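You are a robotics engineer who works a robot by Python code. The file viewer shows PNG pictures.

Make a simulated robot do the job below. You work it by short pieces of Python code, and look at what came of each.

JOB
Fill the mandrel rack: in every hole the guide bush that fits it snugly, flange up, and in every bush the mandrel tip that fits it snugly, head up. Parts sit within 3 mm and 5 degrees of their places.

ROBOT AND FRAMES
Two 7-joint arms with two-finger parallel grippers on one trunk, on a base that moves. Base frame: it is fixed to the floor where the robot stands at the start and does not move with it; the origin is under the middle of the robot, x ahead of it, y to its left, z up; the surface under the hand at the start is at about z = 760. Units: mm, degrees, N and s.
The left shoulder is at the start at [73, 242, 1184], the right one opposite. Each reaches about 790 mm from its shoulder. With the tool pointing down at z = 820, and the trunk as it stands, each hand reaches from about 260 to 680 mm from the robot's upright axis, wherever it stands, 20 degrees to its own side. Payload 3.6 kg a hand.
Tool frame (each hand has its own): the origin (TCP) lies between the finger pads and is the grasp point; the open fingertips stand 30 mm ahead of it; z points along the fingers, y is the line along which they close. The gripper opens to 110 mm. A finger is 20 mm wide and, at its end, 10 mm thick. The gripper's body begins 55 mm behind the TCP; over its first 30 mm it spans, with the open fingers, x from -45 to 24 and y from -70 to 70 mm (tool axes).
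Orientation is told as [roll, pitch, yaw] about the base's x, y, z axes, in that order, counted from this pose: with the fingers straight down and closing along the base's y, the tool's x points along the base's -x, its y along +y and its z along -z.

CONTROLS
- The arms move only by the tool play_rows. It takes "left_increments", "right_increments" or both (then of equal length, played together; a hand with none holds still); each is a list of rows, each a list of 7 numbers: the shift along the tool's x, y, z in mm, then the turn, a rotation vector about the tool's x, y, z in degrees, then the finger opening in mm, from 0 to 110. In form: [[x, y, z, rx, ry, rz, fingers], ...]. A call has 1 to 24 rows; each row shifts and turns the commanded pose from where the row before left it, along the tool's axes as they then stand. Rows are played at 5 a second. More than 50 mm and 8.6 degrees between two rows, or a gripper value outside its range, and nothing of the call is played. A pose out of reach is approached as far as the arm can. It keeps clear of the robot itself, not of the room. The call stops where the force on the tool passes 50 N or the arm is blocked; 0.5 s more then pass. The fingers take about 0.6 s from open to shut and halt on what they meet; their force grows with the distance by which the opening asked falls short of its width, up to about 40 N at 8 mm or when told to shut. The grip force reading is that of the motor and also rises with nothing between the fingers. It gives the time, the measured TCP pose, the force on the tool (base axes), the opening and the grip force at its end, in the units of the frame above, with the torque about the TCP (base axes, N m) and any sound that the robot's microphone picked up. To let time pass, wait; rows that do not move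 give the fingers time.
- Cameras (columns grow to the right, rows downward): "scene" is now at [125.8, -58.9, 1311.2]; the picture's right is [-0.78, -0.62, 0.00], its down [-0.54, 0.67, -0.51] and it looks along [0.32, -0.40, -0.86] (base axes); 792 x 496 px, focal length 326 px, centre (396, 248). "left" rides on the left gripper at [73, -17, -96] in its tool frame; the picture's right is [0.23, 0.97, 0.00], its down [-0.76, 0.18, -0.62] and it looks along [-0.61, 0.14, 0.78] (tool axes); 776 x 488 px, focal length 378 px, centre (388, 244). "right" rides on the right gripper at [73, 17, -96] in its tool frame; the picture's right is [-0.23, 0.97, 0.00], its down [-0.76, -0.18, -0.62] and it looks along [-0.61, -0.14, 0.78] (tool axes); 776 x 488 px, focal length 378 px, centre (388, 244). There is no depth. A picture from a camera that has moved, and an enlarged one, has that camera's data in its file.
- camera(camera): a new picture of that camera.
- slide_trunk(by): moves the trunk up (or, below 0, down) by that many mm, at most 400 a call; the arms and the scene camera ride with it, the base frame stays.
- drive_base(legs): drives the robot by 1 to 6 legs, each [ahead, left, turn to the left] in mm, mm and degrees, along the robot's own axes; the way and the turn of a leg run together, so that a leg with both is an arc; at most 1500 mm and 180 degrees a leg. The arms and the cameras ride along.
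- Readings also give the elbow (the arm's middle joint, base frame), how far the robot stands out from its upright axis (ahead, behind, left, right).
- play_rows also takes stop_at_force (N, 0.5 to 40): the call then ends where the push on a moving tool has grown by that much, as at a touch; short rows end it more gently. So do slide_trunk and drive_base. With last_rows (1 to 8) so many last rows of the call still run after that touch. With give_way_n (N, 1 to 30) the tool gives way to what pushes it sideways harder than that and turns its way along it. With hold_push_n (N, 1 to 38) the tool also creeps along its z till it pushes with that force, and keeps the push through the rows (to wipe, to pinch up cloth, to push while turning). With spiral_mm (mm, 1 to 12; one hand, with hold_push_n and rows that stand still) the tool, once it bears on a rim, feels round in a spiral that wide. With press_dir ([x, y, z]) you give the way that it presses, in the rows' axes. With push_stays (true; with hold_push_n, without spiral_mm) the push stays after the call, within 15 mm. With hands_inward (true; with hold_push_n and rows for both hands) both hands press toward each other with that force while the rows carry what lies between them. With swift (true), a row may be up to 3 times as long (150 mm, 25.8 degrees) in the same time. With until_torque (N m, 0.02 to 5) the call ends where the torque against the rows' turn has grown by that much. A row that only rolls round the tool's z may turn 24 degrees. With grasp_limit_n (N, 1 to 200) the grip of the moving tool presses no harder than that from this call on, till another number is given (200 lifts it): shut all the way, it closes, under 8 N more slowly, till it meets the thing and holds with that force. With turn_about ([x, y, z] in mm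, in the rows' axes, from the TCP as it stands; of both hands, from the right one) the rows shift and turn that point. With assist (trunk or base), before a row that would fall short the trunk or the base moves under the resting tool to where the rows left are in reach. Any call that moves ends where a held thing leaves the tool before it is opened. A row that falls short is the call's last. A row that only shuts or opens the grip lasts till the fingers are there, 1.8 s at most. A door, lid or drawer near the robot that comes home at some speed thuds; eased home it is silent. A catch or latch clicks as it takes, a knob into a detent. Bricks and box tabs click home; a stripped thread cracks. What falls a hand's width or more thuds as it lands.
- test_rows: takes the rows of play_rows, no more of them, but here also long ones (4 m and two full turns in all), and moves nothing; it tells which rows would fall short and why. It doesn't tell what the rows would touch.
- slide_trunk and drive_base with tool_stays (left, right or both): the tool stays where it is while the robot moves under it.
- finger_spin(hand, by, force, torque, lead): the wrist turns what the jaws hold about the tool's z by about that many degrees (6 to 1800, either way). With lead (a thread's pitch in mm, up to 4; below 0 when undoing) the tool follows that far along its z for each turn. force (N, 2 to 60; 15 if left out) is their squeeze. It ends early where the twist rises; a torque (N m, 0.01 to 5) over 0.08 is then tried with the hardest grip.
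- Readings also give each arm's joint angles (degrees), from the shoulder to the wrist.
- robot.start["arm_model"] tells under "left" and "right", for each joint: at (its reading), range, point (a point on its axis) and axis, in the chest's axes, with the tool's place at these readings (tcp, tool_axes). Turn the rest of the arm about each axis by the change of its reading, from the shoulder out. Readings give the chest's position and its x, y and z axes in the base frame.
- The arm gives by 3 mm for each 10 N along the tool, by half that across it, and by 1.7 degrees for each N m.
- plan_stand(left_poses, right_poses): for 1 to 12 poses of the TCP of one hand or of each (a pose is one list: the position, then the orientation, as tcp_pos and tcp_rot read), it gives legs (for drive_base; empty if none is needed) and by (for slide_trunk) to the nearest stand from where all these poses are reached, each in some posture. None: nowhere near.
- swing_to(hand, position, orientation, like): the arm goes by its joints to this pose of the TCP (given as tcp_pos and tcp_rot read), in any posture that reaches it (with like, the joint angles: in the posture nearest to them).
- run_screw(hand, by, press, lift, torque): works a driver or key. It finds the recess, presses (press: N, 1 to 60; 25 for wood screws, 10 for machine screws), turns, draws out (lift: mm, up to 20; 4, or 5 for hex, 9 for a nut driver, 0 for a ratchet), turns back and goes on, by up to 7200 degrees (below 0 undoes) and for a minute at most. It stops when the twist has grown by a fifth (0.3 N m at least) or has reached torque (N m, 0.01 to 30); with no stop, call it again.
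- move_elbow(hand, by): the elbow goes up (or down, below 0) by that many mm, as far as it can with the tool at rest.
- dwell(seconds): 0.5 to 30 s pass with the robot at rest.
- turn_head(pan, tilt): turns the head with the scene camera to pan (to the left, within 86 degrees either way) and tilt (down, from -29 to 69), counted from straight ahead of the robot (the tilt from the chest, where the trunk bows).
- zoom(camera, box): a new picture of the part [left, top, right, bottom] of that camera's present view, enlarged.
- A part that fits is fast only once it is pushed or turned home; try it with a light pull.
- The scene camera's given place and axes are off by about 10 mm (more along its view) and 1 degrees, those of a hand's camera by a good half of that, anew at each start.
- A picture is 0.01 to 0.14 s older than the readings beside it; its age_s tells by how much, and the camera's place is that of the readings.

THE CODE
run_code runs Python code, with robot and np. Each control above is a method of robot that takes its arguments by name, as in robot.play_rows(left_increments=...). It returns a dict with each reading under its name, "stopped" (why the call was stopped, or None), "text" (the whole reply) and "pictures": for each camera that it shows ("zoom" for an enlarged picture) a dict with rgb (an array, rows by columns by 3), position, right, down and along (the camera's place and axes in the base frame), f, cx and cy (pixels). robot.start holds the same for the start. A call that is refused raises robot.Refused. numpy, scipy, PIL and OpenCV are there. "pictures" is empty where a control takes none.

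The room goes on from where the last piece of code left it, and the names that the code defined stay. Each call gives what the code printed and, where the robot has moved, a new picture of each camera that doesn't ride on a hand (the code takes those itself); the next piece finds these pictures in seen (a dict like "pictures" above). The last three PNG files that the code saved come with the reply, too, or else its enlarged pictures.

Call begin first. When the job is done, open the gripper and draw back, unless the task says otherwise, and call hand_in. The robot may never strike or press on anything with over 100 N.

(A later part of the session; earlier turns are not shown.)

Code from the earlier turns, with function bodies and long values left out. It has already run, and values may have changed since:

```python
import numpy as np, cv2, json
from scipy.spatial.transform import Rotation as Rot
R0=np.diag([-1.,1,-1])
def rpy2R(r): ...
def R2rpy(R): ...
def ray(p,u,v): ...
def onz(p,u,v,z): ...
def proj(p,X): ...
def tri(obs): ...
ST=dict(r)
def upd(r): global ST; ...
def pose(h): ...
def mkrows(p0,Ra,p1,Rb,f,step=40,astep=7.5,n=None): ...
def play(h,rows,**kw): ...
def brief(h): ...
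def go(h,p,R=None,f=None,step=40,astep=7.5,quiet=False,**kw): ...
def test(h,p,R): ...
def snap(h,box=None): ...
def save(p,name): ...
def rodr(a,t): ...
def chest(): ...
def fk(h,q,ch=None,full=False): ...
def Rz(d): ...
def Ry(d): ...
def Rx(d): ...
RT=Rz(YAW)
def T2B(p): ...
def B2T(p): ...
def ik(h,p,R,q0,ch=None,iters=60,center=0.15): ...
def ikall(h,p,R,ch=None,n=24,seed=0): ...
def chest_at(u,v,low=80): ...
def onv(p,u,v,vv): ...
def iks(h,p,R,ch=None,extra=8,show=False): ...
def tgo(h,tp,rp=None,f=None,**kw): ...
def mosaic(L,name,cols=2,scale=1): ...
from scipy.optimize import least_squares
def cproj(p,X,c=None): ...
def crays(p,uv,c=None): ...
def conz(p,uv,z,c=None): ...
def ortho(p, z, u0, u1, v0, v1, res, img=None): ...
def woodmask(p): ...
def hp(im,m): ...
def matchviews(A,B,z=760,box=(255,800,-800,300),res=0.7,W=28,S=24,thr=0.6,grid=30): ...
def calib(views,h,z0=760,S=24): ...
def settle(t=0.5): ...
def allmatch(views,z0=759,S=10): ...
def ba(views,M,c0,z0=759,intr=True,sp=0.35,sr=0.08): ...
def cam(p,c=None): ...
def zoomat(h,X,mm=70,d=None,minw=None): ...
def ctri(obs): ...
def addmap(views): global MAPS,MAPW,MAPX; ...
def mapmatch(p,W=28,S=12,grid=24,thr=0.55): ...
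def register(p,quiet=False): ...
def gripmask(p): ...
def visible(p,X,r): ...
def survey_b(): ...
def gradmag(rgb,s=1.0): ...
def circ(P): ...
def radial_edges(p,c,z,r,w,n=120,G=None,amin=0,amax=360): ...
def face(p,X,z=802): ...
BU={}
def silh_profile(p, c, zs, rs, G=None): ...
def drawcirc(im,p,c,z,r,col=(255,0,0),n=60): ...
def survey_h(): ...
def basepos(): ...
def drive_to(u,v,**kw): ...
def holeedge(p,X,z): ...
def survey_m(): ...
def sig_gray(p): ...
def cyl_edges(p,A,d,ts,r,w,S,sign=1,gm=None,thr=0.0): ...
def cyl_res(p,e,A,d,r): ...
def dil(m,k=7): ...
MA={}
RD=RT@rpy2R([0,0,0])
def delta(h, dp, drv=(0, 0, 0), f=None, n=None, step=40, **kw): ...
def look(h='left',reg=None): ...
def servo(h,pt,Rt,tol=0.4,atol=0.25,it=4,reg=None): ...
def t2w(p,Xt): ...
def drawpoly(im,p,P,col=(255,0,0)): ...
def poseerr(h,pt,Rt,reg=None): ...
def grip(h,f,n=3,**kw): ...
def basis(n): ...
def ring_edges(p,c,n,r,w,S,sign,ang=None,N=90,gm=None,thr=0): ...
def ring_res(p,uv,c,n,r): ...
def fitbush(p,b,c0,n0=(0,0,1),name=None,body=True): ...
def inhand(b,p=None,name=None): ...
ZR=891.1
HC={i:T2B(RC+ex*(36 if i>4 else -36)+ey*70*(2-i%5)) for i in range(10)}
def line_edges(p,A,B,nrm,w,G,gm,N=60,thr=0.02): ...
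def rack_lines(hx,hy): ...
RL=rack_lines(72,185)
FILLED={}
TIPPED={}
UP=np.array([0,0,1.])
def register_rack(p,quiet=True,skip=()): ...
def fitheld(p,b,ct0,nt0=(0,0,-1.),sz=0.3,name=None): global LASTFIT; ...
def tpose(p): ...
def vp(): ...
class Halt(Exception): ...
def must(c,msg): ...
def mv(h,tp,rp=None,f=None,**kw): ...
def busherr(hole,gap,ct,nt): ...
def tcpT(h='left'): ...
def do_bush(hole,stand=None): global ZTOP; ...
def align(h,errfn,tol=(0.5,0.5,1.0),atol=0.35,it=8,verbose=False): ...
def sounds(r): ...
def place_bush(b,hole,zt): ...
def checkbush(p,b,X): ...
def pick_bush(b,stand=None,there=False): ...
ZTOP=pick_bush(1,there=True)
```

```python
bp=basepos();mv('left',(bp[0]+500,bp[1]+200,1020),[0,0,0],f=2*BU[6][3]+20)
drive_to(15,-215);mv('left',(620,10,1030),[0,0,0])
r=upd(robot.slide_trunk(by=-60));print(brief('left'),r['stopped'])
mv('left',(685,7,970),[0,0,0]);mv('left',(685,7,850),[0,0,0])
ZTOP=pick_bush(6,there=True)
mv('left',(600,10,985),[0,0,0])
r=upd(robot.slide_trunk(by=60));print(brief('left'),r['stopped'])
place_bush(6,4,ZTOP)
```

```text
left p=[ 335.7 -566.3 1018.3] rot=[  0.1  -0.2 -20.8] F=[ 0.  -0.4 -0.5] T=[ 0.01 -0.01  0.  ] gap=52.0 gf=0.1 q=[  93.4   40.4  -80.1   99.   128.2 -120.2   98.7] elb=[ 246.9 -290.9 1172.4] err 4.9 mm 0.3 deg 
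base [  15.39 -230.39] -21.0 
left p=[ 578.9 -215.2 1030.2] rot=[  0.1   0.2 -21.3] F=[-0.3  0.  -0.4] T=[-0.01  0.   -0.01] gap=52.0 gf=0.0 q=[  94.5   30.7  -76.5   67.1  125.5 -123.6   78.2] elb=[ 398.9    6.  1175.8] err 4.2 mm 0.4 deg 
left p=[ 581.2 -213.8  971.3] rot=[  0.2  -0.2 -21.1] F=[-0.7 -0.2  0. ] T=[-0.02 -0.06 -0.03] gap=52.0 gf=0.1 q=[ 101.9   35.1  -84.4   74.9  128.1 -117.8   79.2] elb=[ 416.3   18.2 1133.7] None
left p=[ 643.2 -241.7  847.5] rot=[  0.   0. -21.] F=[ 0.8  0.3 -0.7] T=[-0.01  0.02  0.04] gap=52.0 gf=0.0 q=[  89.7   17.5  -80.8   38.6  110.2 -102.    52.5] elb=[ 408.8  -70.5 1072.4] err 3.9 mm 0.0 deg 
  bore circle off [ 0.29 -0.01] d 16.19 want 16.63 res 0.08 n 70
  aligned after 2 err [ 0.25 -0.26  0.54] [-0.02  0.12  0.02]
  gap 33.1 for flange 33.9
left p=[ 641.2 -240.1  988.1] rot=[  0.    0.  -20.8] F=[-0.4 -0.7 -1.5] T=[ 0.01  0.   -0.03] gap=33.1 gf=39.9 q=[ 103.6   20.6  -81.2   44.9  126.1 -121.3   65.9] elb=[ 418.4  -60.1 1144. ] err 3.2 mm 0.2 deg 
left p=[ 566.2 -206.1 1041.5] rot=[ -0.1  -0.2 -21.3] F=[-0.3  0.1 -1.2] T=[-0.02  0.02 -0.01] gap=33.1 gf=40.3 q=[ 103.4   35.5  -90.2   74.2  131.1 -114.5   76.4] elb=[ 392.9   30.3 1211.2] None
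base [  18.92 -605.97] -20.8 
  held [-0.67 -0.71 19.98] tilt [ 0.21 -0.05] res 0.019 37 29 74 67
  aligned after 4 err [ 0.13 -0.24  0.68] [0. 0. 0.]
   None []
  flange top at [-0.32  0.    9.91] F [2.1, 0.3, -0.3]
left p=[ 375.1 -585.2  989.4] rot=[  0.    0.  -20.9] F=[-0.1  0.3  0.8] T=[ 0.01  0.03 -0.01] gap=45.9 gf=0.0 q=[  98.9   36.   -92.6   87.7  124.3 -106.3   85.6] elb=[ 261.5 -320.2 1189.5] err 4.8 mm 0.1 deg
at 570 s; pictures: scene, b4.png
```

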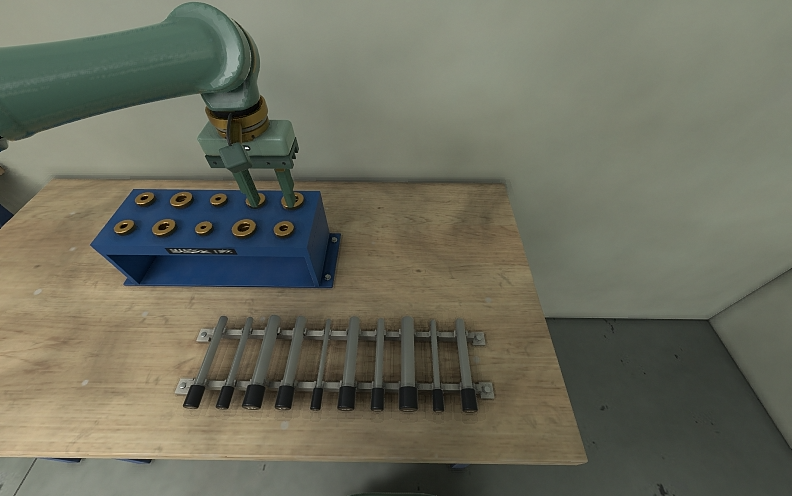

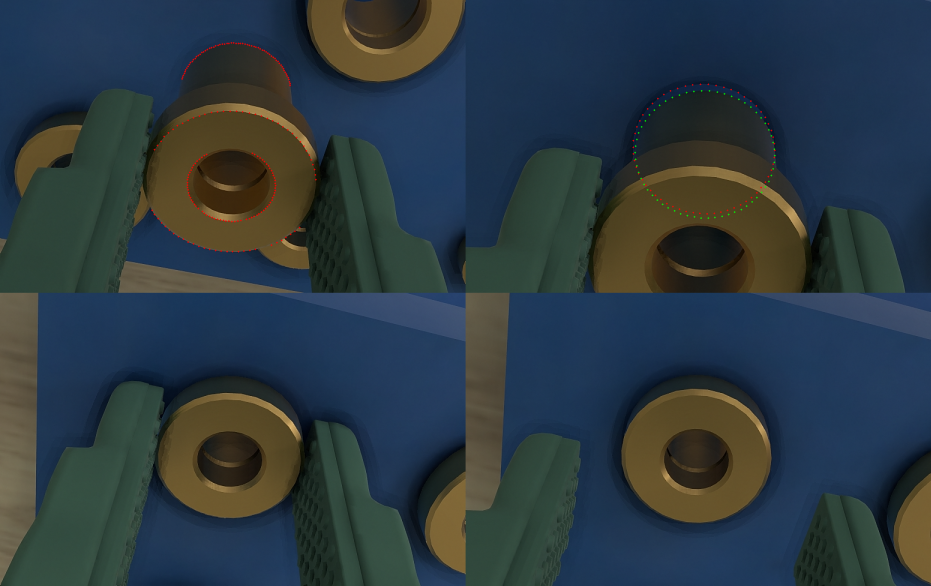

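```python
print(FILLED)
SZ={i:[] for i in range(10)};FV=[]
def survey_f():
    p=look('left',register_rack);FV.append(p);got=[]
    for i in range(10):
        X=HC[i]+[0,0,10]
        if visible(p,X,20) and np.linalg.norm(X-cam(p)[0])<330:
            SZ[i].append(zoomat('left',X,55,p['d']));got.append(i)
    print('got',got,p['reg'],p['d'])
mv('left',(560,-390,1030),[0,0,0],f=110);survey_f()
mv('left',(530,-290,1030),[0,0,-35]);survey_f()
mv('left',(530,-400,1030),[0,0,0]);drive_to(10,-420)
survey_f()
mv('left',(560,-160,1030),[0,0,0]);survey_f()
mv('left',(550,-290,1030),[0,0,25]);survey_f()
mv('left',(530,-90,1020),[0,0,-35]);survey_f()
BC={}
for i in range(10):
    b=FILLED[i];x=np.r_[HC[i]+[0,0,10]]
    for w in(0.8,0.3):
        E=[]
        for p in SZ[i]:
            G=gradmag(p['rgb']);E.append((p,ring_edges(p,x,UP,BU[b][3],w,G,0,ang=(0.1,1.1),thr=0.01),ring_edges(p,x,UP,BU[b][4],w,G,0,thr=0.01)))
        s=least_squares(lambda x:np.concatenate([np.r_[ring_res(p,eo,x,UP,BU[b][3]),ring_res(p,ei,x,UP,BU[b][4])] for p,eo,ei in E]),x,loss='cauchy',f_scale=0.1);x=s.x
    BC[i]=x;print(i,len(E),B2T(x-HC[i]),np.median(np.abs(s.fun)).round(3))
mosaic(FV,'cal',cols=3,scale=0.66)
```

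```text
{5: 9, 7: 3, 8: 4, 1: 7, 3: 8, 2: 2, 0: 1, 6: 0, 9: 5, 4: 6}
left p=[ 381.7 -566.2 1026.1] rot=[  0.    0.  -21.4] F=[ 0.1  0.  -0.1] T=[-0.04 -0.04 -0.01] gap=110.0 gf=0.2 q=[ 103.3   38.8  -92.4   88.1  129.9 -110.8   84.9] elb=[ 255.2 -305.1 1208.6] err 4.4 mm 0.4 deg 
got [1, 2, 3, 4, 9] (55, [33, 43, 60, 40], 0, np.float64(0.23)) [-0.65 -0.57 -0.34  0.03 -0.03 -0.06]
left p=[ 390.2 -457.4 1030.9] rot=[ -0.2   0.1 -56.1] F=[0.8 0.1 0.5] T=[ 0.01 -0.01 -0.02] gap=110.0 gf=0.1 q=[  98.7   55.1  -84.5   95.1  130.6 -118.    44.8] elb=[ 224.9 -221.3 1193.1] err 3.5 mm 0.2 deg 
got [0, 1, 2, 3, 7, 8, 9] (34, [49, 52, 43, 20], 0, np.float64(0.12)) [-0.79  0.02  0.03 -0.02  0.06 -0.02]
left p=[ 349.1 -566.3 1027.2] rot=[  0.7   0.2 -21. ] F=[0.1 0.6 0.4] T=[-0.02 -0.03  0.02] gap=110.0 gf=0.0 q=[ 105.1   40.5  -94.1   96.2  130.5 -110.    91. ] elb=[ 252.  -294.7 1214.7] err 4.7 mm 0.7 deg 
base [   5.93 -422.01] -20.6 
got [0, 2, 6, 7] (70, [38, 44, 0, 33], 0, np.float64(0.07)) [ 0.1  -0.78 -0.11 -0.02  0.03 -0.01]
got [0, 1, 2, 5, 6, 8] (99, [60, 36, 0, 21], 0, np.float64(0.05)) [ 0.09 -0.18 -0.01 -0.01 -0.01  0.02]
got [2, 3, 5, 6, 7, 9] (75, [33, 53, 19, 31], 0, np.float64(0.14)) [ 0.38  0.06 -0.14  0.01  0.05  0.03]
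got [0, 1, 5, 6] (107, [60, 49, 2, 18], 0, np.float64(0.13)) [-0.17  0.14 -0.89  0.06  0.03  0.03]
0 4 [ 0.01 -0.06 10.1 ] 0.014
1 4 [ 0.04 -0.03 10.13] 0.025
2 5 [-0.32  0.06 10.09] 0.025
3 3 [ 0.54 -0.05  9.99] 0.026
4 1 [-0.35 -0.11 10.05] 0.014
5 3 [ 0.22 -0.25 10.14] 0.016
6 4 [-0.28  0.09 10.11] 0.023
7 3 [ 0.3  -0.07 10.2 ] 0.024
8 2 [ 0.39 -0.27 10.06] 0.024
9 3 [ 0.66  0.12 10.06] 0.028
at 583 s; pictures: scene, cal.png
```

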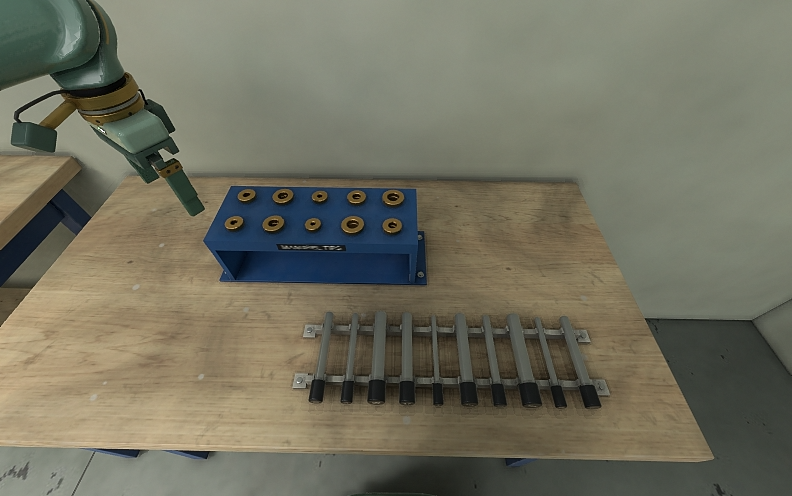

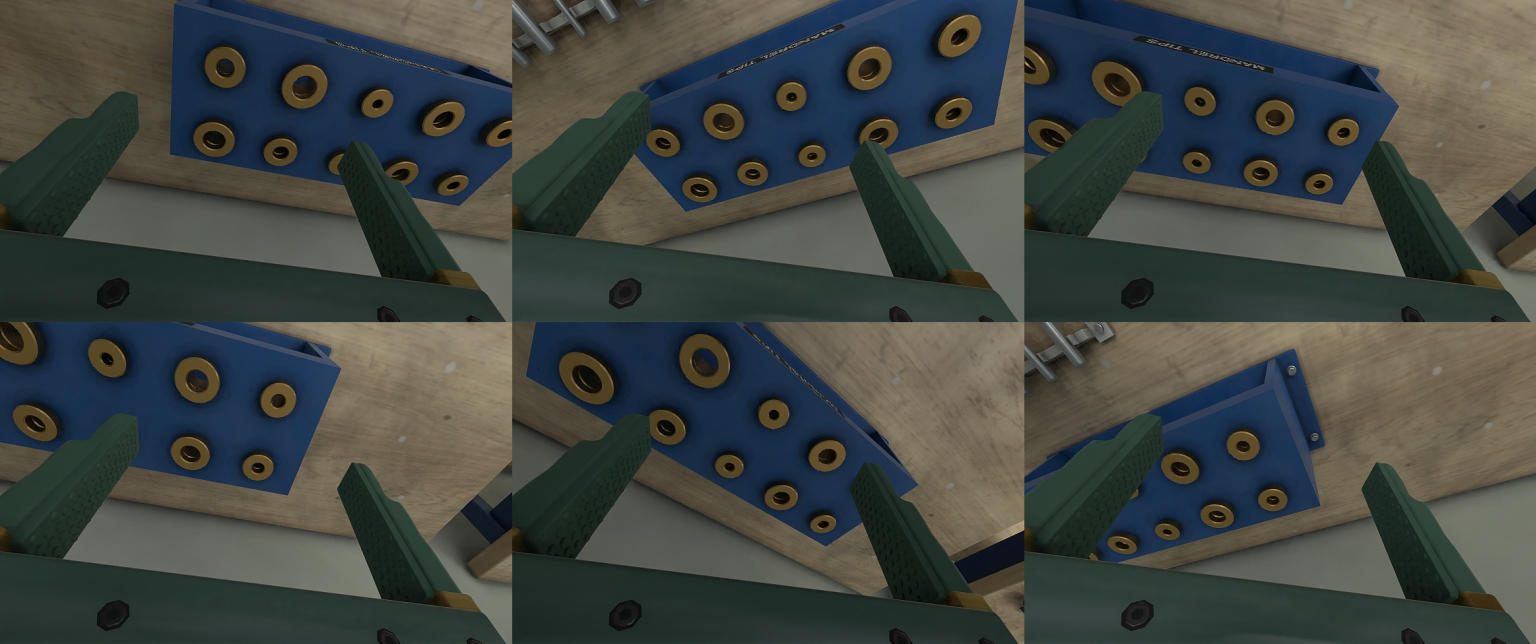

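```python
TH=58.
RG=RT@rpy2R([0,-(90-TH),0])
s_,c_=np.sin(np.radians(TH)),np.cos(np.radians(TH))
RI=RT@np.array([[c_,0,s_],[0,-1,0],[s_,0,-c_]]).T
MT=np.array([-s_,0,c_]);print(B2T(RG@MT),B2T(RI@MT))
def slerp(Ra,Rb,t): return Ra@Rot.from_rotvec(Rot.from_matrix(Ra.T@Rb).as_rotvec()*t).as_matrix()
# middle pose: rolled a quarter turn, camera to the left
RM=RT@Ry(-(90-TH+TH)/2)@Rz(-90)@R0
print(B2T(RM[:,2]),B2T(RM[:,0]),B2T(RM@MT))
def sim(q,path,ch):
    for (pa,Ra),(pb,Rb) in zip(path[:-1],path[1:]):
        mn=99;me=0
        for t in np.linspace(0,1,8)[1:]:
            q,err,mg,el=ik('left',T2B(np.array(pa)*(1-t)+np.array(pb)*t),slerp(Ra,Rb,t),q,ch,iters=20,center=0.05);mn=min(mn,mg);me=max(me,err)
        print(pb,q.round(),'margin',round(mn),'err',round(me,1),'elbow',B2T(el).round())
    return q
ch=chest_at(0,0,0)
q=sim(np.array([87,44,-77,105,123,-119,100.]),[((480,200,990),RD),((520,200,950),RG),((520,200,803),RG),((520,200,1000),RG),((580,200,1050),RM),((640,200,1070),RI),((640,200,925),RI)],ch)
```

```text
[ 1. -0. -0.] [ 0.  0. -1.]
[ 0.71 -0.   -0.71] [-0.  1. -0.] [ 0.37 -0.85 -0.37]
(520, 200, 950) [ 80.  49. -81. 119.  75. -96. 100.] margin 25 err 0.0 elbow [ 290.  459. 1113.]
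(520, 200, 803) [ 59.  44. -81. 105.  50. -79.  94.] margin 26 err 0.0 elbow [ 267.  437. 1030.]
(520, 200, 1000) [  81.   49.  -73.  121.   85. -106.  101.] margin 23 err 0.0 elbow [ 293.  457. 1120.]
(580, 200, 1050) [ 90.  47. -79. 115.  73. -94.   7.] margin 24 err 0.0 elbow [ 306.  451. 1152.]
(640, 200, 1070) [ 94.  44. -87. 106.  55. -79. -85.] margin 31 err 0.0 elbow [ 317.  440. 1166.]
(640, 200, 925) [ 74.  41. -85.  99.  31. -69. -81.] margin 38 err 0.0 elbow [ 305.  426. 1078.]
at 583 s; pictures: none, as the robot has not moved
```

```python
def reg2(p,quiet=True,skip=(),rack=True):
    p['d']=np.zeros(6);m=mapmatch(p,grid=28);G=gradmag(p['rgb'],0.8);gm=dil(gripmask(p)*(p['rgb'][...,1]>p['rgb'][...,2]*1.05).astype(np.uint8))
    for w,fs in((2.5,0.6),(1.0,0.3)):
        Ls=[];Rs=[]
        if rack:
            Ls=[(line_edges(p,A,B_,nn,w,G,gm),A,nn) for A,B_,nn in RL]
            for i in range(10):
                if i in skip or i in TIPPED or np.linalg.norm(BC[i]-cam(p)[0])>420: continue
                b=FILLED[i];e=ring_edges(p,BC[i],UP,BU[b][3],w*0.6,G,0,ang=(0.1,1.1),N=40,gm=gm,thr=0.03)
                if len(e)>8 and w<2: Rs.append((e,BC[i],BU[b][3]))
        def res(d):
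            p['d']=d;r=[((cproj(p,m[:,2:])-m[:,:2])/0.3).ravel()]
            r+=[(conz(p,e,ZR)-A)@nn/(fs*0.7) for e,A,nn in Ls if len(e)>3]+[ring_res(p,e,c,UP,r_)/(fs*2) for e,c,r_ in Rs]
            e=np.concatenate(r);pp,Rr=tpose(p)
            return np.r_[np.sign(e)*np.sqrt(2*np.log1p(e**2/2))*0.7,d/([0.6]*3+[0.1]*3),(pp-p['tp'])/0.6,Rot.from_matrix(Rr@p['tR'].T).as_rotvec(degrees=True)/0.1]
        s=least_squares(res,p['d']);p['d']=s.x
    sd=np.sqrt(np.diag(np.linalg.inv(s.jac.T@s.jac)))
    p['reg']=(len(m),[len(l[0]) for l in Ls],len(Rs),float(np.median(np.abs(s.fun)).round(2)),sd[:3].round(2).tolist())
    if not quiet: print('reg',p['reg'],s.x)
    return p
def reg_tab(p,quiet=True): return reg2(p,quiet,rack=False)
DS=[14,11,20,17,8,18.5,12.5,21.5,9.5,15.5]
def axis_at(k,u): return T2B([u,MA[k][0]+(u-326)*-0.0043,779.65+DS[k]/2])
GZ=18.
def grasp_tcp(k,u=309.5): return axis_at(k,u)-RG@np.array([0,-0.7,GZ])
k=6
bp=basepos();mv('left',(bp[0]+480,bp[1]+200,1020),[0,0,0],f=DS[k]+6+11)
g=B2T(grasp_tcp(k));drive_to(g[0]-520,g[1]-200)
mv('left',(g[0],g[1],950),RG);mv('left',(g[0],g[1],g[2]+45),RG)
p=look('left',reg_tab);print(p['reg'],p['d']);im=p['rgb'].copy();save(im,'a')
def drawring(im,p,c,n,r,col=(255,0,0),N=40):
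    a_,b_,_=basis(n) if abs(n[1])<0.9 else basis(n+[0.01,0,0]);a=np.linspace(0,2*np.pi,N,endpoint=False)
    for q in cproj(p,c+r*(np.outer(np.cos(a),a_)+np.outer(np.sin(a),b_))): cv2.circle(im,(int(round(q[0])),int(round(q[1]))),1,col,-1)
z=zoomat('left',axis_at(k,330),80,p['d']);im=z['rgb'].copy();U=T2B([1,0,0])
drawring(im,z,axis_at(k,296),U,DS[k]/2+3);drawring(im,z,axis_at(k,326),U,DS[k]/2+3);drawring(im,z,axis_at(k,446),U,DS[k]/2);save(im,'z0')
```

```text
left p=[ 374.1 -379.9 1022.5] rot=[  0.4   0.  -20.8] F=[ 0.1 -0.4 -0.4] T=[0.   0.02 0.  ] gap=29.1 gf=0.1 q=[ 105.8   43.6  -95.3  105.6  129.5 -107.8   95.9] elb=[ 305.7  -98.1 1220.1] err 3.0 mm 0.4 deg 
base [-220.33 -779.64] -21.4 
left p=[  68.8 -650.7  843.8] rot=[ -0.1 -32.  -21. ] F=[-1.3  0.  -0.1] T=[0.01 0.   0.01] gap=29.1 gf=0.1 q=[ 76.8  45.4 -98.3 110.   55.6 -76.9 102.8] elb=[ -53.3 -341.9 1096.5] err 3.5 mm 0.1 deg 
(52, [], 0, 0.15, [0.23, 0.27, 0.27]) [ 0.43 -0.57 -0.25  0.03 -0.03 -0.06]
at 591 s; pictures: scene, a.png, z0.png
```

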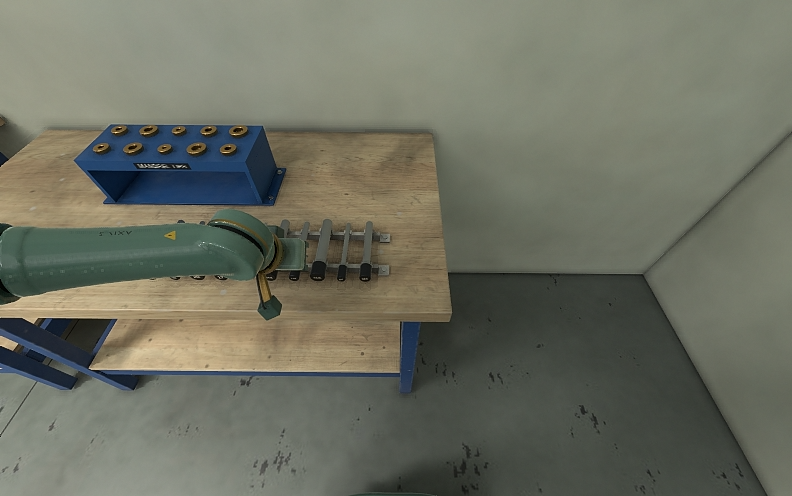

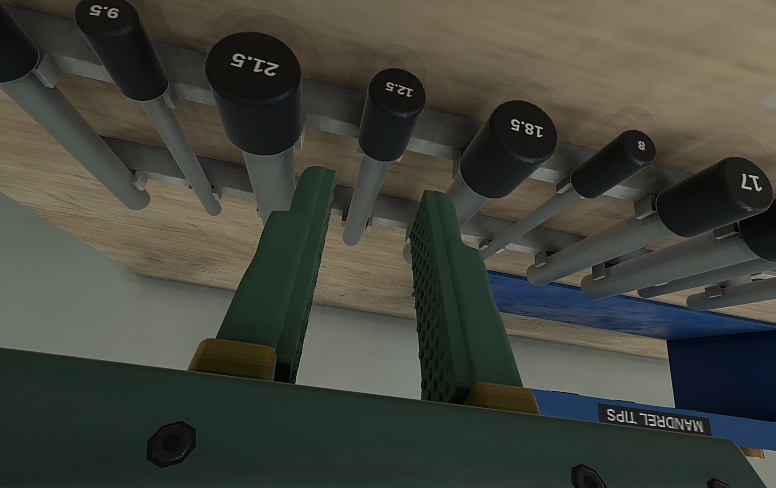

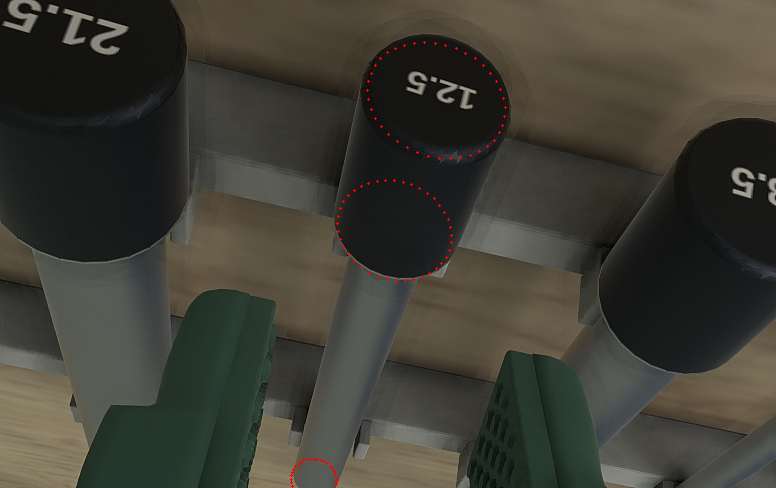

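```python
tgt=grasp_tcp(k)
e,ea,p=poseerr('left',tgt+[0,0,30],RG,reg_tab)();delta('left',e,ea)
e,ea,p=poseerr('left',tgt,RG,reg_tab)();print(B2T(e),ea)
r=delta('left',e,step=5,stop_at_force=5);print(r['stopped'])
e,ea,p=align('left',poseerr('left',tgt,RG,reg_tab),tol=(1,0.6,0.7));print(p['reg'])
BOXM=[288,120,488,246]
z0=snap('left',BOXM);pgr=p
grip('left',0);print(brief('left'))
p=look('left',reg_tab);pgr2=p;z1=snap('left',BOXM)
r=delta('left',[0,0,20],step=4);print(brief('left'),r['stopped'])
r=settle(1.0);print(ST['left_mean force'],ST['left_wrist_torque'])
p=look('left',reg_tab);z2=snap('left',BOXM)
mosaic([z0,z1,z2],'z')
```

```text
[ -0.33   0.2  -30.62] [-0.32  0.14  0.16]
None
  aligned after 6 err [ 0.89 -0.14 -0.64] [-0.3  -0.07  0.11]
(8, [], 0, 0.33, [0.26, 0.12, 0.21])
left p=[  69.4 -650.7  802.1] rot=[  0.3 -31.9 -20.8] F=[2.  0.4 1.8] T=[ 0.   -0.06  0.02] gap=19.6 gf=40.4 q=[ 71.7  43.  -98.6 104.3  49.4 -72.6 102.4] elb=[ -56.  -350.8 1070.4]
left p=[  71.6 -651.2  821.8] rot=[  0.  -31.9 -20.9] F=[ 0.5 -0.4 -3. ] T=[0.02 0.11 0.02] gap=19.6 gf=39.3 q=[ 73.5  44.1 -97.5 106.9  52.6 -75.1 102. ] elb=[ -54.7 -344.4 1084.5] None
[-0.02, -0.05, -1.71] [0.0, 0.11, 0.01]
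at 605 s; pictures: scene, z.png
```

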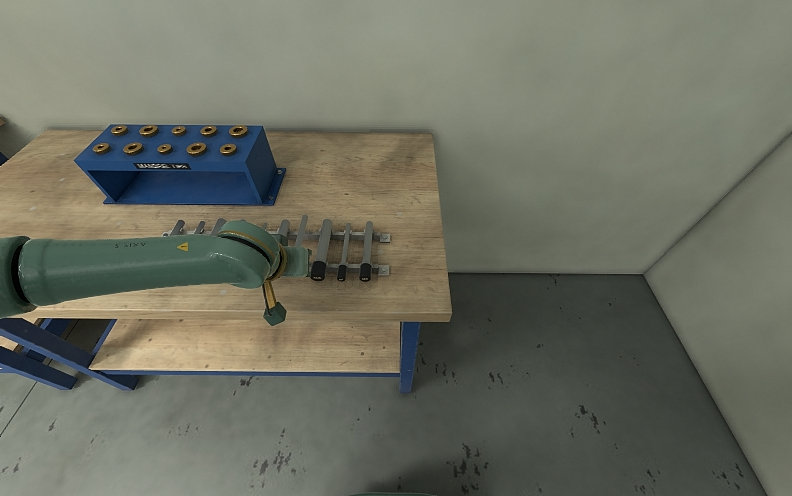

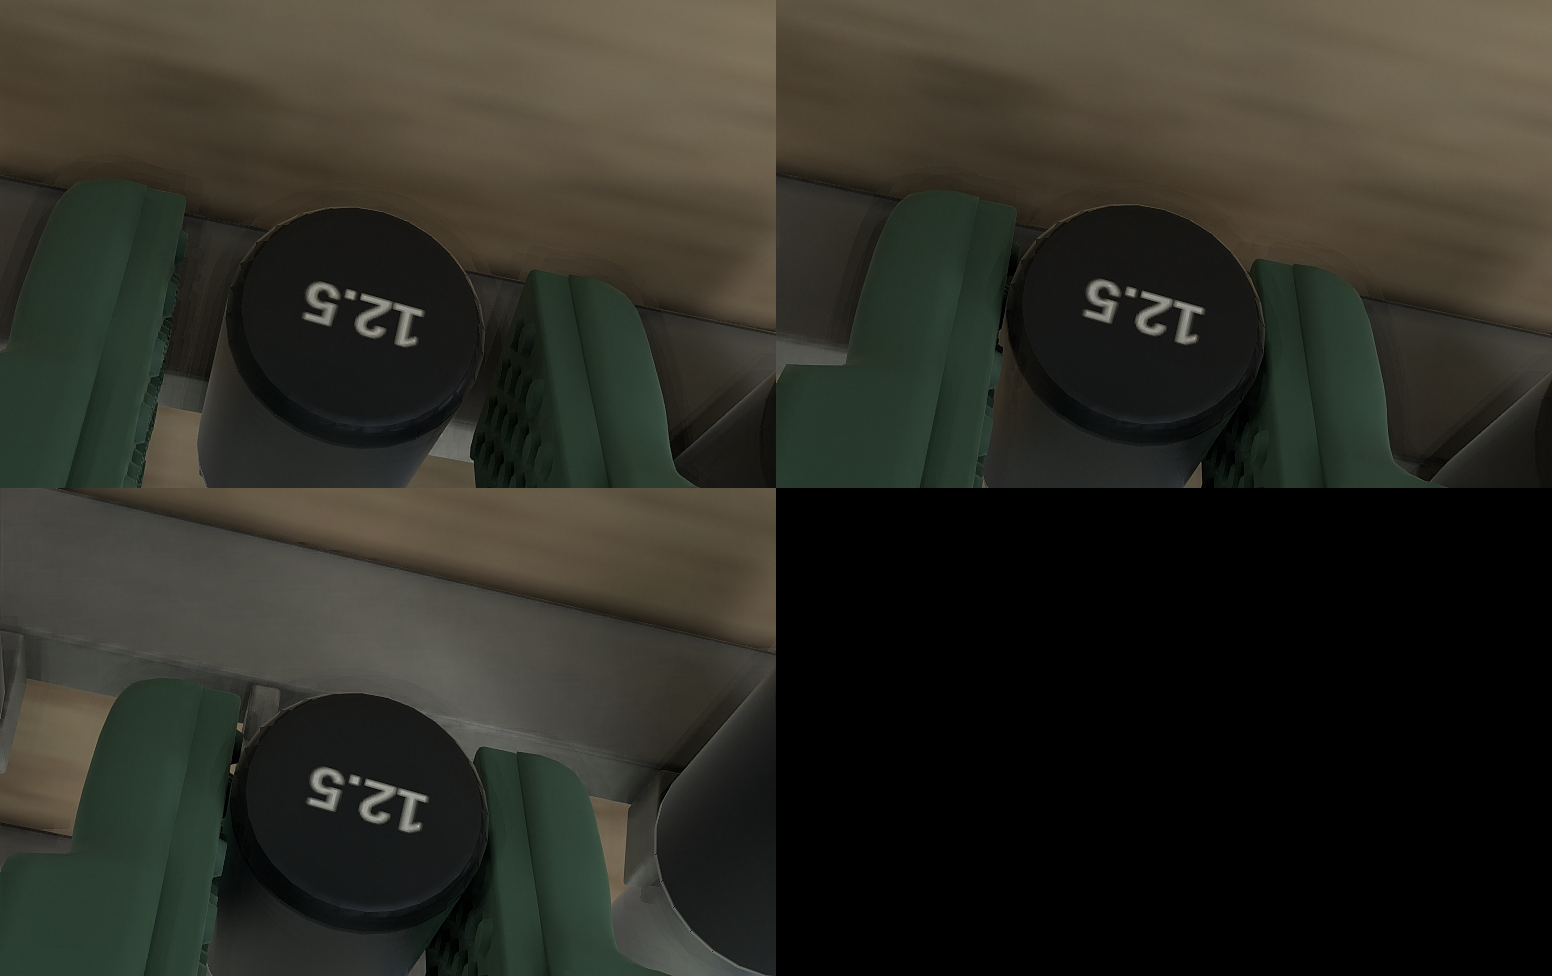

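```python
BOXM=[268,170,478,302]
z0=snap('left',BOXM)
t=tcpT();mv('left',(t[0],t[1],1010),RG,step=25)
z1=snap('left',BOXM)
bp=basepos()
mv('left',(bp[0]+580,bp[1]+200,1060),RM,astep=5);z2=snap('left',BOXM)
mv('left',(bp[0]+640,bp[1]+200,1080),RI,astep=5);settle();z3=snap('left',BOXM)
print(brief('left'));mosaic([z0,z1,z2,z3],'z');save(snap('left'),'a')
```

```text
left p=[ 183.3 -691.8 1080.9] rot=[  0.2  57.7 159.2] F=[ 0.5  0.  -1.9] T=[ 0.01  0.05 -0.02] gap=19.4 gf=40.3 q=[ 108.8   43.7 -104.4  106.3   57.2  -71.9  -77.8] elb=[ -33.5 -354.7 1226.2]
at 616 s; pictures: scene, z.png, a.png
```

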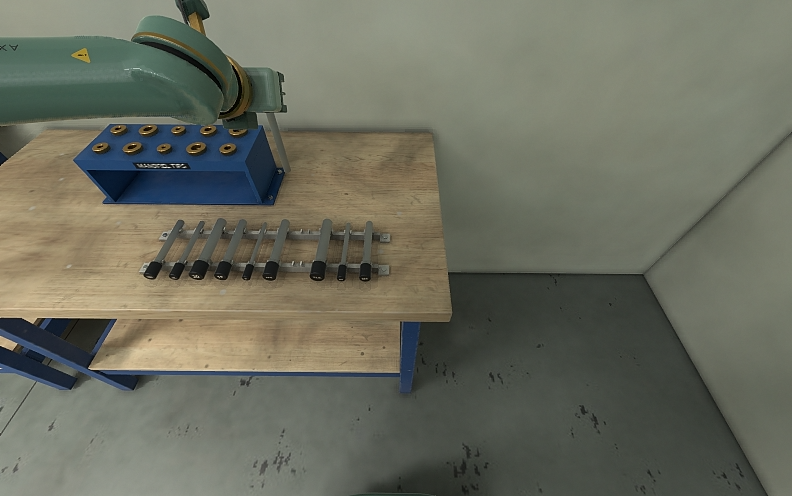

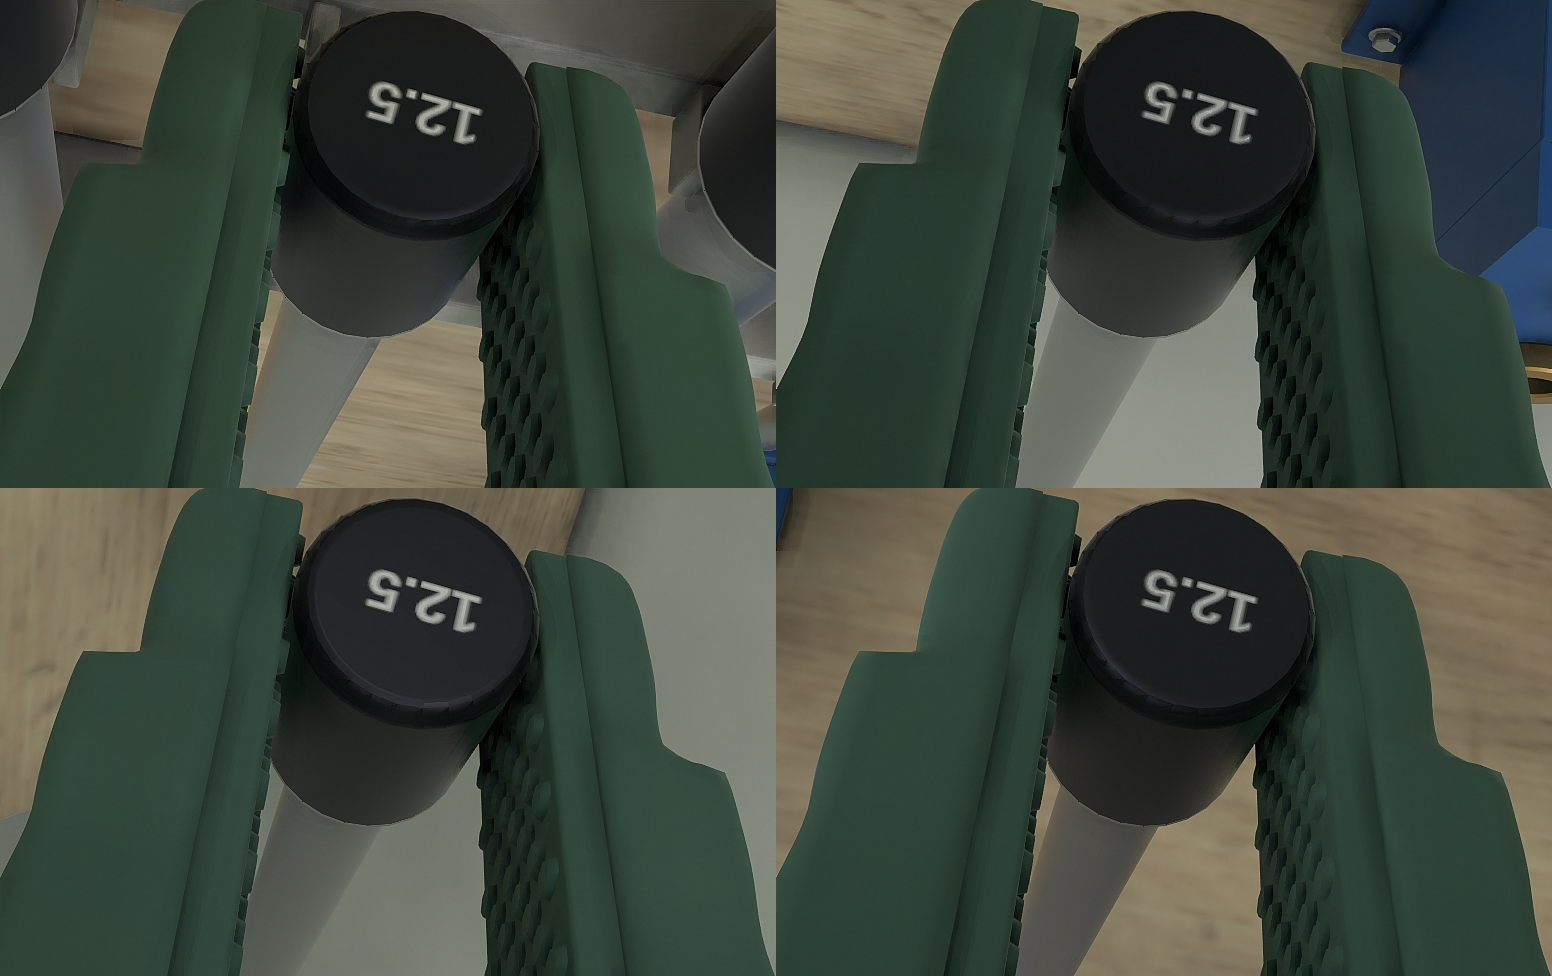

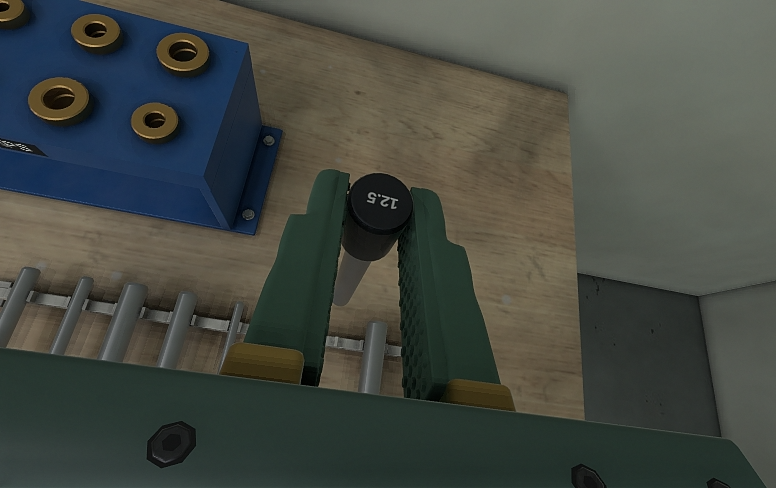

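```python
pp,Rr=tpose(pgr2);sh0=Rr.T@(axis_at(k,325.7)-pp);m0=Rr.T@T2B([1,-0.0043,0]);print(sh0,m0,MT)
hole=5;t=B2T(BC[hole])
mv('left',(bp[0]+640,bp[1]+200,1110),RI)
drive_to(t[0]-640,t[1]-200)
mv('left',(t[0]-15-30,t[1]-35,1065),RI)
p=look('left',reg2);print(p['reg'],p['d']);save(p,'a')
def drawm(z,p,sh,m,d):
    im=z['rgb'].copy();n=tpose(p)[1]@m
    drawring(im,z,t2w(p,sh),n,d/2+3);drawring(im,z,t2w(p,sh-30.5*m),n,d/2+3);drawring(im,z,t2w(p,sh+119*m),n,d/2,N=24);return im
z0=snap('left',[268,160,508,311]);z0['d']=p['d'];z1=zoomat('left',t2w(p,sh0+110*m0),50,p['d'])
mosaic([drawm(z0,p,sh0,m0,DS[k]),drawm(z1,p,sh0,m0,DS[k])],'z')
```

```text
[-14.37  -0.96  28.12] [-0.85 -0.01  0.53] [-0.85  0.    0.53]
base [  -8.64 -351.12] -21.0 
(125, [51, 37, 50, 0], 0, 0.1, [0.1, 0.09, 0.05]) [-0.25 -0.13  0.93  0.    0.03 -0.09]
at 622 s; pictures: scene, a.png, z.png
```

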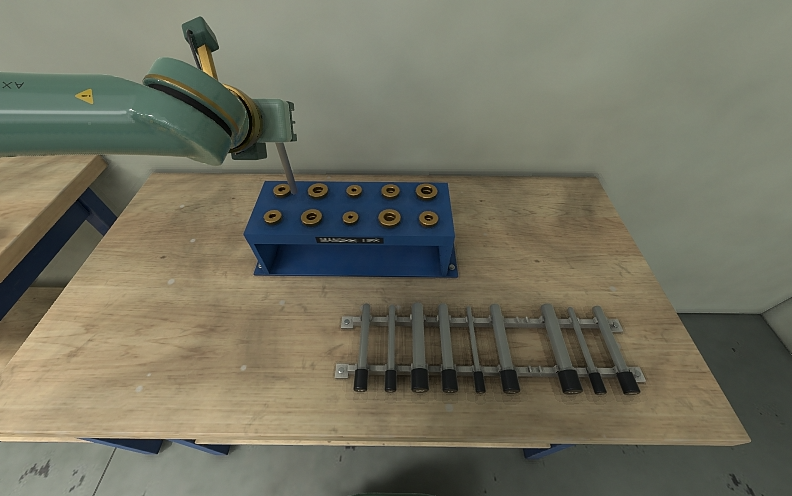

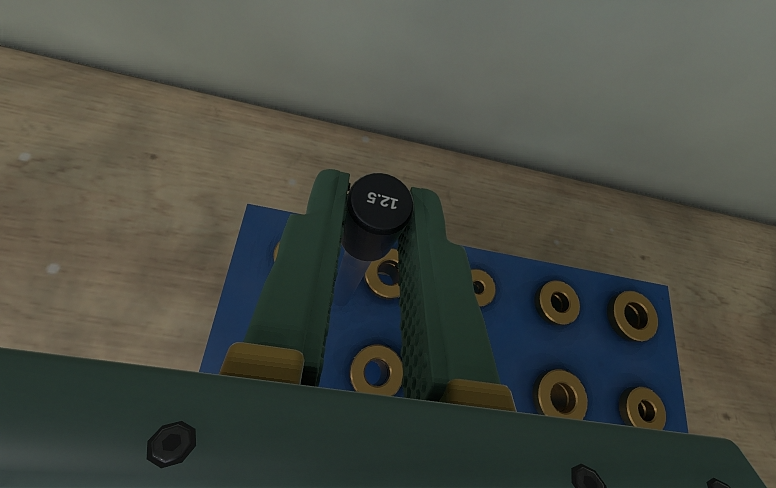

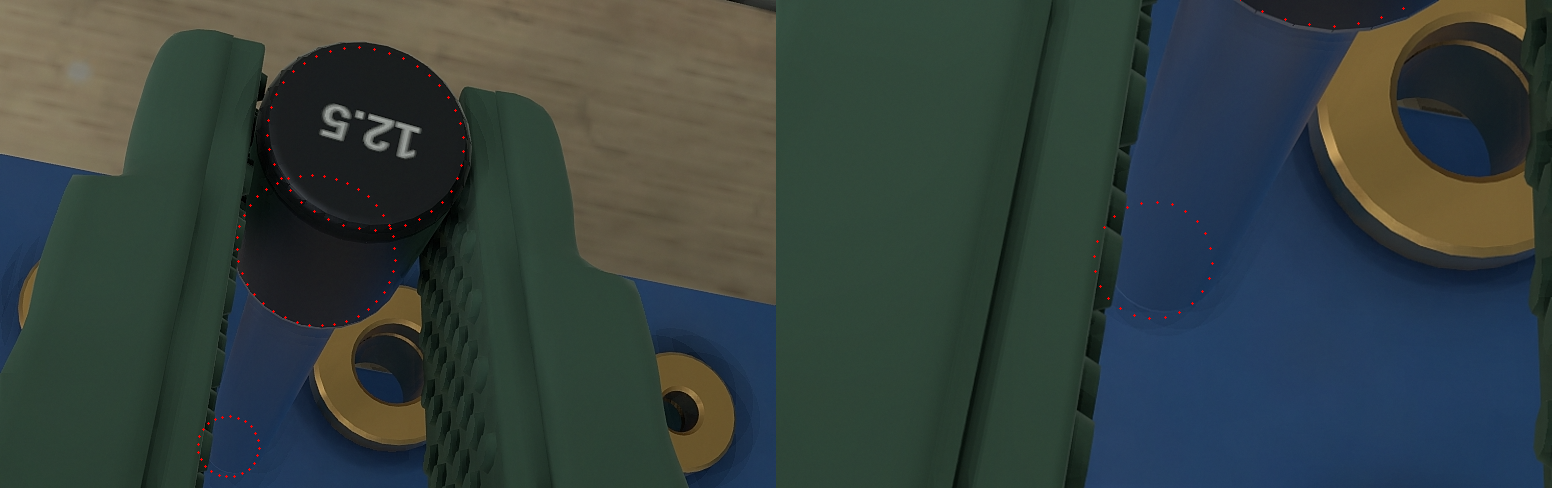

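```python
LS=120.
def tiperr(hole,gap,sh,m):
    def f():
        p=look('left',reg2);pp,Rr=tpose(p);n=-Rr@m;ea=np.degrees(np.cross(n,UP))
        bot=pp+Rr@(sh+LS*m);e=BC[hole]+[0,0,gap]-bot
        if np.linalg.norm(ea)>0.2: e=e-np.cross(np.radians(ea),bot-pp)
        else: ea=ea*0
        return e,ea,p
    return f
e,ea,p=tiperr(hole,15,sh0,m0)();print(B2T(e),ea);delta('left',e*[1,1,0],ea);delta('left',e*[0,0,1])
e,ea,p=tiperr(hole,5,sh0,m0)();delta('left',e,ea)
e,ea,p=align('left',tiperr(hole,5,sh0,m0),tol=(0.4,0.4,1.3),verbose=True)
z1=zoomat('left',BC[hole],45,p['d']);im=drawm(z1,p,sh0,m0,DS[k]);drawring(im,z1,BC[hole],UP,BU[FILLED[hole]][4],(0,255,0))
sc=snap('scene');print({a:b for a,b in sc.items() if a!='rgb'})
c=cproj(sc,BC[hole]);print(c)
zs=snap('scene',[c[0]-66,c[1]-60,c[0]+66,c[1]+22.7]);save(zs,'z1');mosaic([z1['rgb'],im],'z')
```

```text
[29.46 35.46 -1.14] [-0.51  0.06  0.  ]
   0 [-0.47 -0.74  0.67] [-0.06 -0.21  0.  ]
   1 [-0.06  0.89  0.26] [-0.08  0.2   0.  ]
   2 [-0.04  0.83  0.22] [-0.08  0.2   0.  ]
   3 [ 0.27 -0.12 -0.01] [0.4  0.09 0.  ]
   4 [-0.42 -1.14 -0.92] [0. 0. 0.]
   5 [-0.06  0.17  0.61] [0. 0. 0.]
  aligned after 5 err [-0.06  0.17  0.61] [0. 0. 0.]
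{'position': array([  17.3, -383.6, 1327.5]), 'right': array([-0.36, -0.93,  0.  ]), 'down': array([-0.72,  0.28, -0.64]), 'along': array([ 0.6 , -0.23, -0.77]), 'f': 326.3, 'cx': 396.0, 'cy': 248.0, 'age_s': 0.024, 'hand': 'scene'}
[283.48 198.74]
at 630 s; pictures: scene, z1.png, z.png
```

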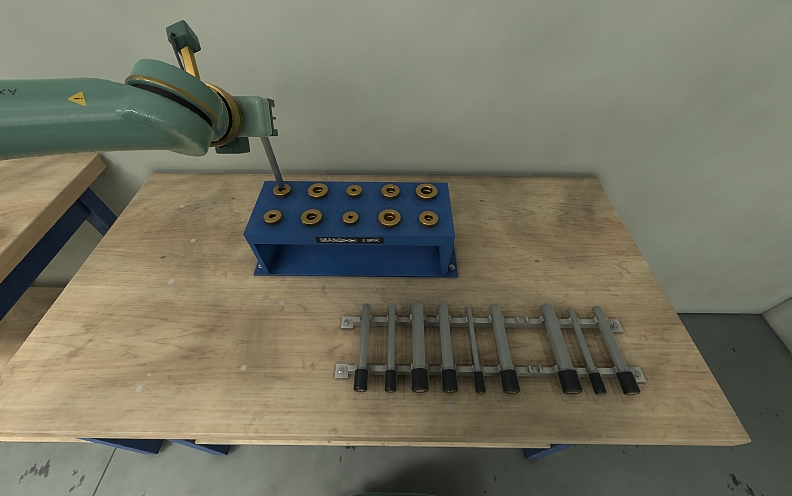

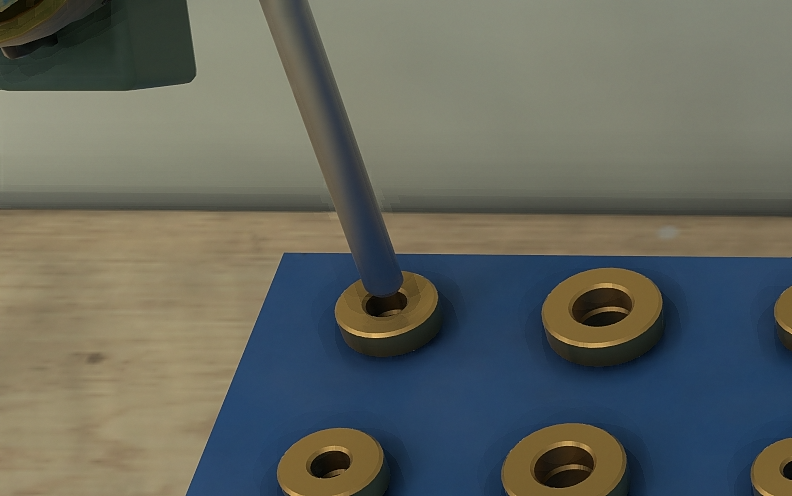

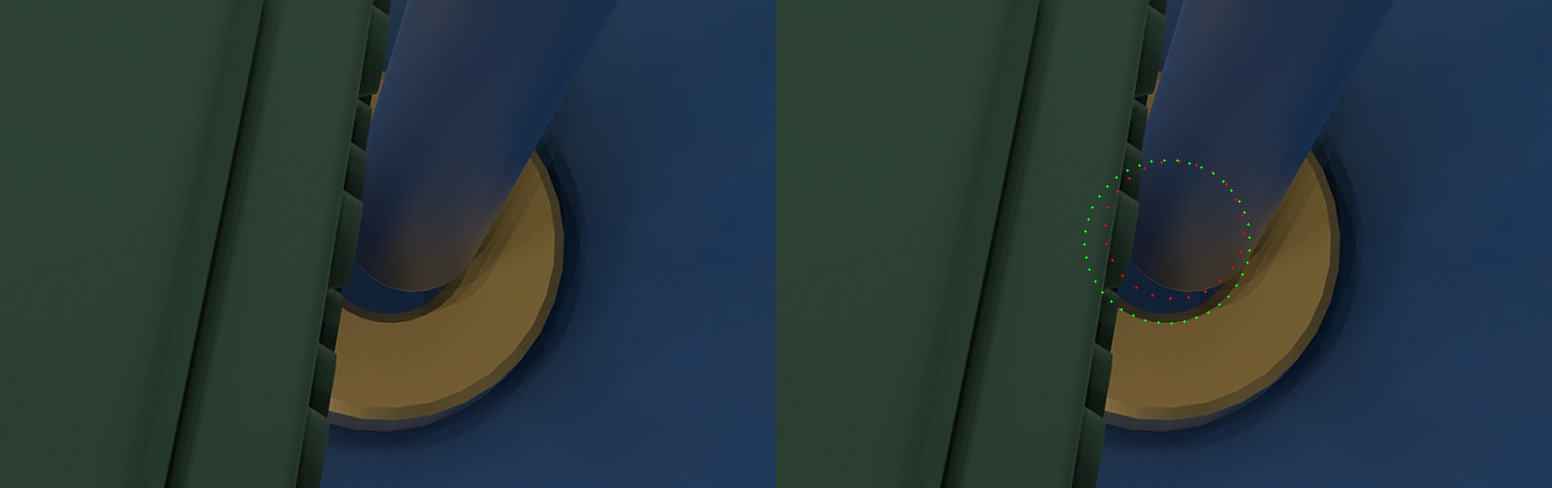

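```python
def fingermask(p):
    im=cv2.GaussianBlur(p['rgb'],(0,0),1.5).astype(float);r,g,b=im[...,0],im[...,1],im[...,2]
    m=((g>r*1.12)&(g>b*1.05)).astype(np.uint8);m=cv2.morphologyEx(m,cv2.MORPH_OPEN,np.ones((5,5),np.uint8));return dil(cv2.morphologyEx(m,cv2.MORPH_CLOSE,np.ones((25,25),np.uint8)),21)
def fittip(p,sh,m,d,hole=None,rng=(5,1.5)):
    z=zoomat('left',t2w(p,sh+(LS-15)*m),52,p['d']);pp,Rr=tpose(p);o=Rr.T@(cam(z)[0]-pp)
    im=cv2.GaussianBlur(np.log(z['rgb'].astype(np.float32)+10),(0,0),1.0);gx=cv2.Sobel(im,cv2.CV_32F,1,0)/8;gy=cv2.Sobel(im,cv2.CV_32F,0,1)/8
    bad=fingermask(z)
    if hole is not None:
        b=FILLED[hole];a=np.linspace(0,2*np.pi,90)
        for r_,dz in((BU[b][4],0),(BU[b][4]-1,-1),(BU[b][3],0),(BU[b][3]+1,-1)):
            cv2.polylines(bad,[cproj(z,BC[hole]+np.c_[r_*np.cos(a),r_*np.sin(a),dz+0*a]).round().astype(np.int32)],True,1,7)
    gx*=(1-bad)[...,None];gy*=(1-bad)[...,None]
    ex_=np.cross([0,1,0],m);ex_/=np.linalg.norm(ex_);ey_=np.array([0,1.,0]);r_=d/2
    def contour(a,b):
        tip=sh+LS*m+a*ex_+b*ey_;mm=(tip-sh)/np.linalg.norm(tip-sh);w=o-tip;w-=mm*(w@mm);D_=np.linalg.norm(w);w/=D_;s=np.cross(mm,w);a0=np.arccos(r_/D_)
        an=np.linspace(-a0*0.85,a0*0.85,40);N=np.outer(np.cos(an),w)+np.outer(np.sin(an),s);P=[tip-mm*1.0+N*r_];NN=[N]
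        for sg in(1,-1):
            n=np.cos(a0)*w+sg*np.sin(a0)*s;ts=np.linspace(4,60,25);P.append(tip-np.outer(ts,mm)+n*r_);NN.append(np.tile(n,(25,1)))
        return np.vstack(P),np.vstack(NN)
    def score(a,b):
        P,N=contour(a,b);uv=cproj(z,pp+P@Rr.T);t=np.gradient(uv,axis=0);t[39]=t[38];t[40]=t[41];t[64]=t[63];t[65]=t[66];nn=np.c_[t[:,1],-t[:,0]];nn/=np.linalg.norm(nn,axis=1)[:,None]
        u=uv.astype(np.float32)[None];X_=cv2.remap(gx,u[...,0],u[...,1],cv2.INTER_LINEAR)[0];Y_=cv2.remap(gy,u[...,0],u[...,1],cv2.INTER_LINEAR)[0]
        g=np.linalg.norm(X_*nn[:,:1]+Y_*nn[:,1:],axis=1);return np.sqrt(np.minimum(g,0.04)).mean()
    A=np.arange(-rng[0],rng[0]+.01,0.1);B_=np.arange(-rng[1],rng[1]+.01,0.1);S=np.array([[score(a,b) for b in B_] for a in A])
    i,j=np.unravel_index(S.argmax(),S.shape);a,b=A[i],B_[j];far=np.abs(A-a)>0.6
    tip=sh+LS*m+a*ex_+b*ey_;mm=(tip-sh)/np.linalg.norm(tip-sh)
    out=z['rgb'].copy()
    for q in cproj(z,pp+contour(a,b)[0][::2]@Rr.T): cv2.circle(out,(int(round(q[0])),int(round(q[1]))),1,(255,0,0),-1)
    if hole is not None: drawring(out,z,BC[hole],UP,BU[FILLED[hole]][4],(0,255,0))
    print('  tip fit: shift %.1f %.1f score %.3f next %.3f median %.3f'%(a,b,S.max(),S[far].max(),np.median(S)),'pitch %.2f'%(np.degrees(np.arctan2(-mm[0],mm[2]))))
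    return mm,out
sh=sh0.copy();sh[1]=-0.7;m=m0*[1,0,1];m/=np.linalg.norm(m);print('pitch at grasp',np.degrees(np.arctan2(-m[0],m[2])))
p=look('left',reg2);m1,o1=fittip(p,sh,m,DS[k],hole)
e,ea,p=align('left',tiperr(hole,5,sh,m1),tol=(0.4,0.4,1.3))
m2,o2=fittip(p,sh,m,DS[k],hole);mosaic([o1,o2],'z')
zs=snap('scene',[c[0]-66,c[1]-60,c[0]+66,c[1]+22.7]);save(zs,'z1')
```

```text
pitch at grasp 58.10726447163035
  tip fit: shift 1.0 0.0 score 0.093 next 0.093 median 0.051 pitch 57.63
  aligned after 2 err [-0.33 -0.36 -0.14] [-0.12  0.28  0.  ]
  tip fit: shift 4.4 1.5 score 0.099 next 0.099 median 0.047 pitch 56.01
at 633 s; pictures: scene, z.png, z1.png
```

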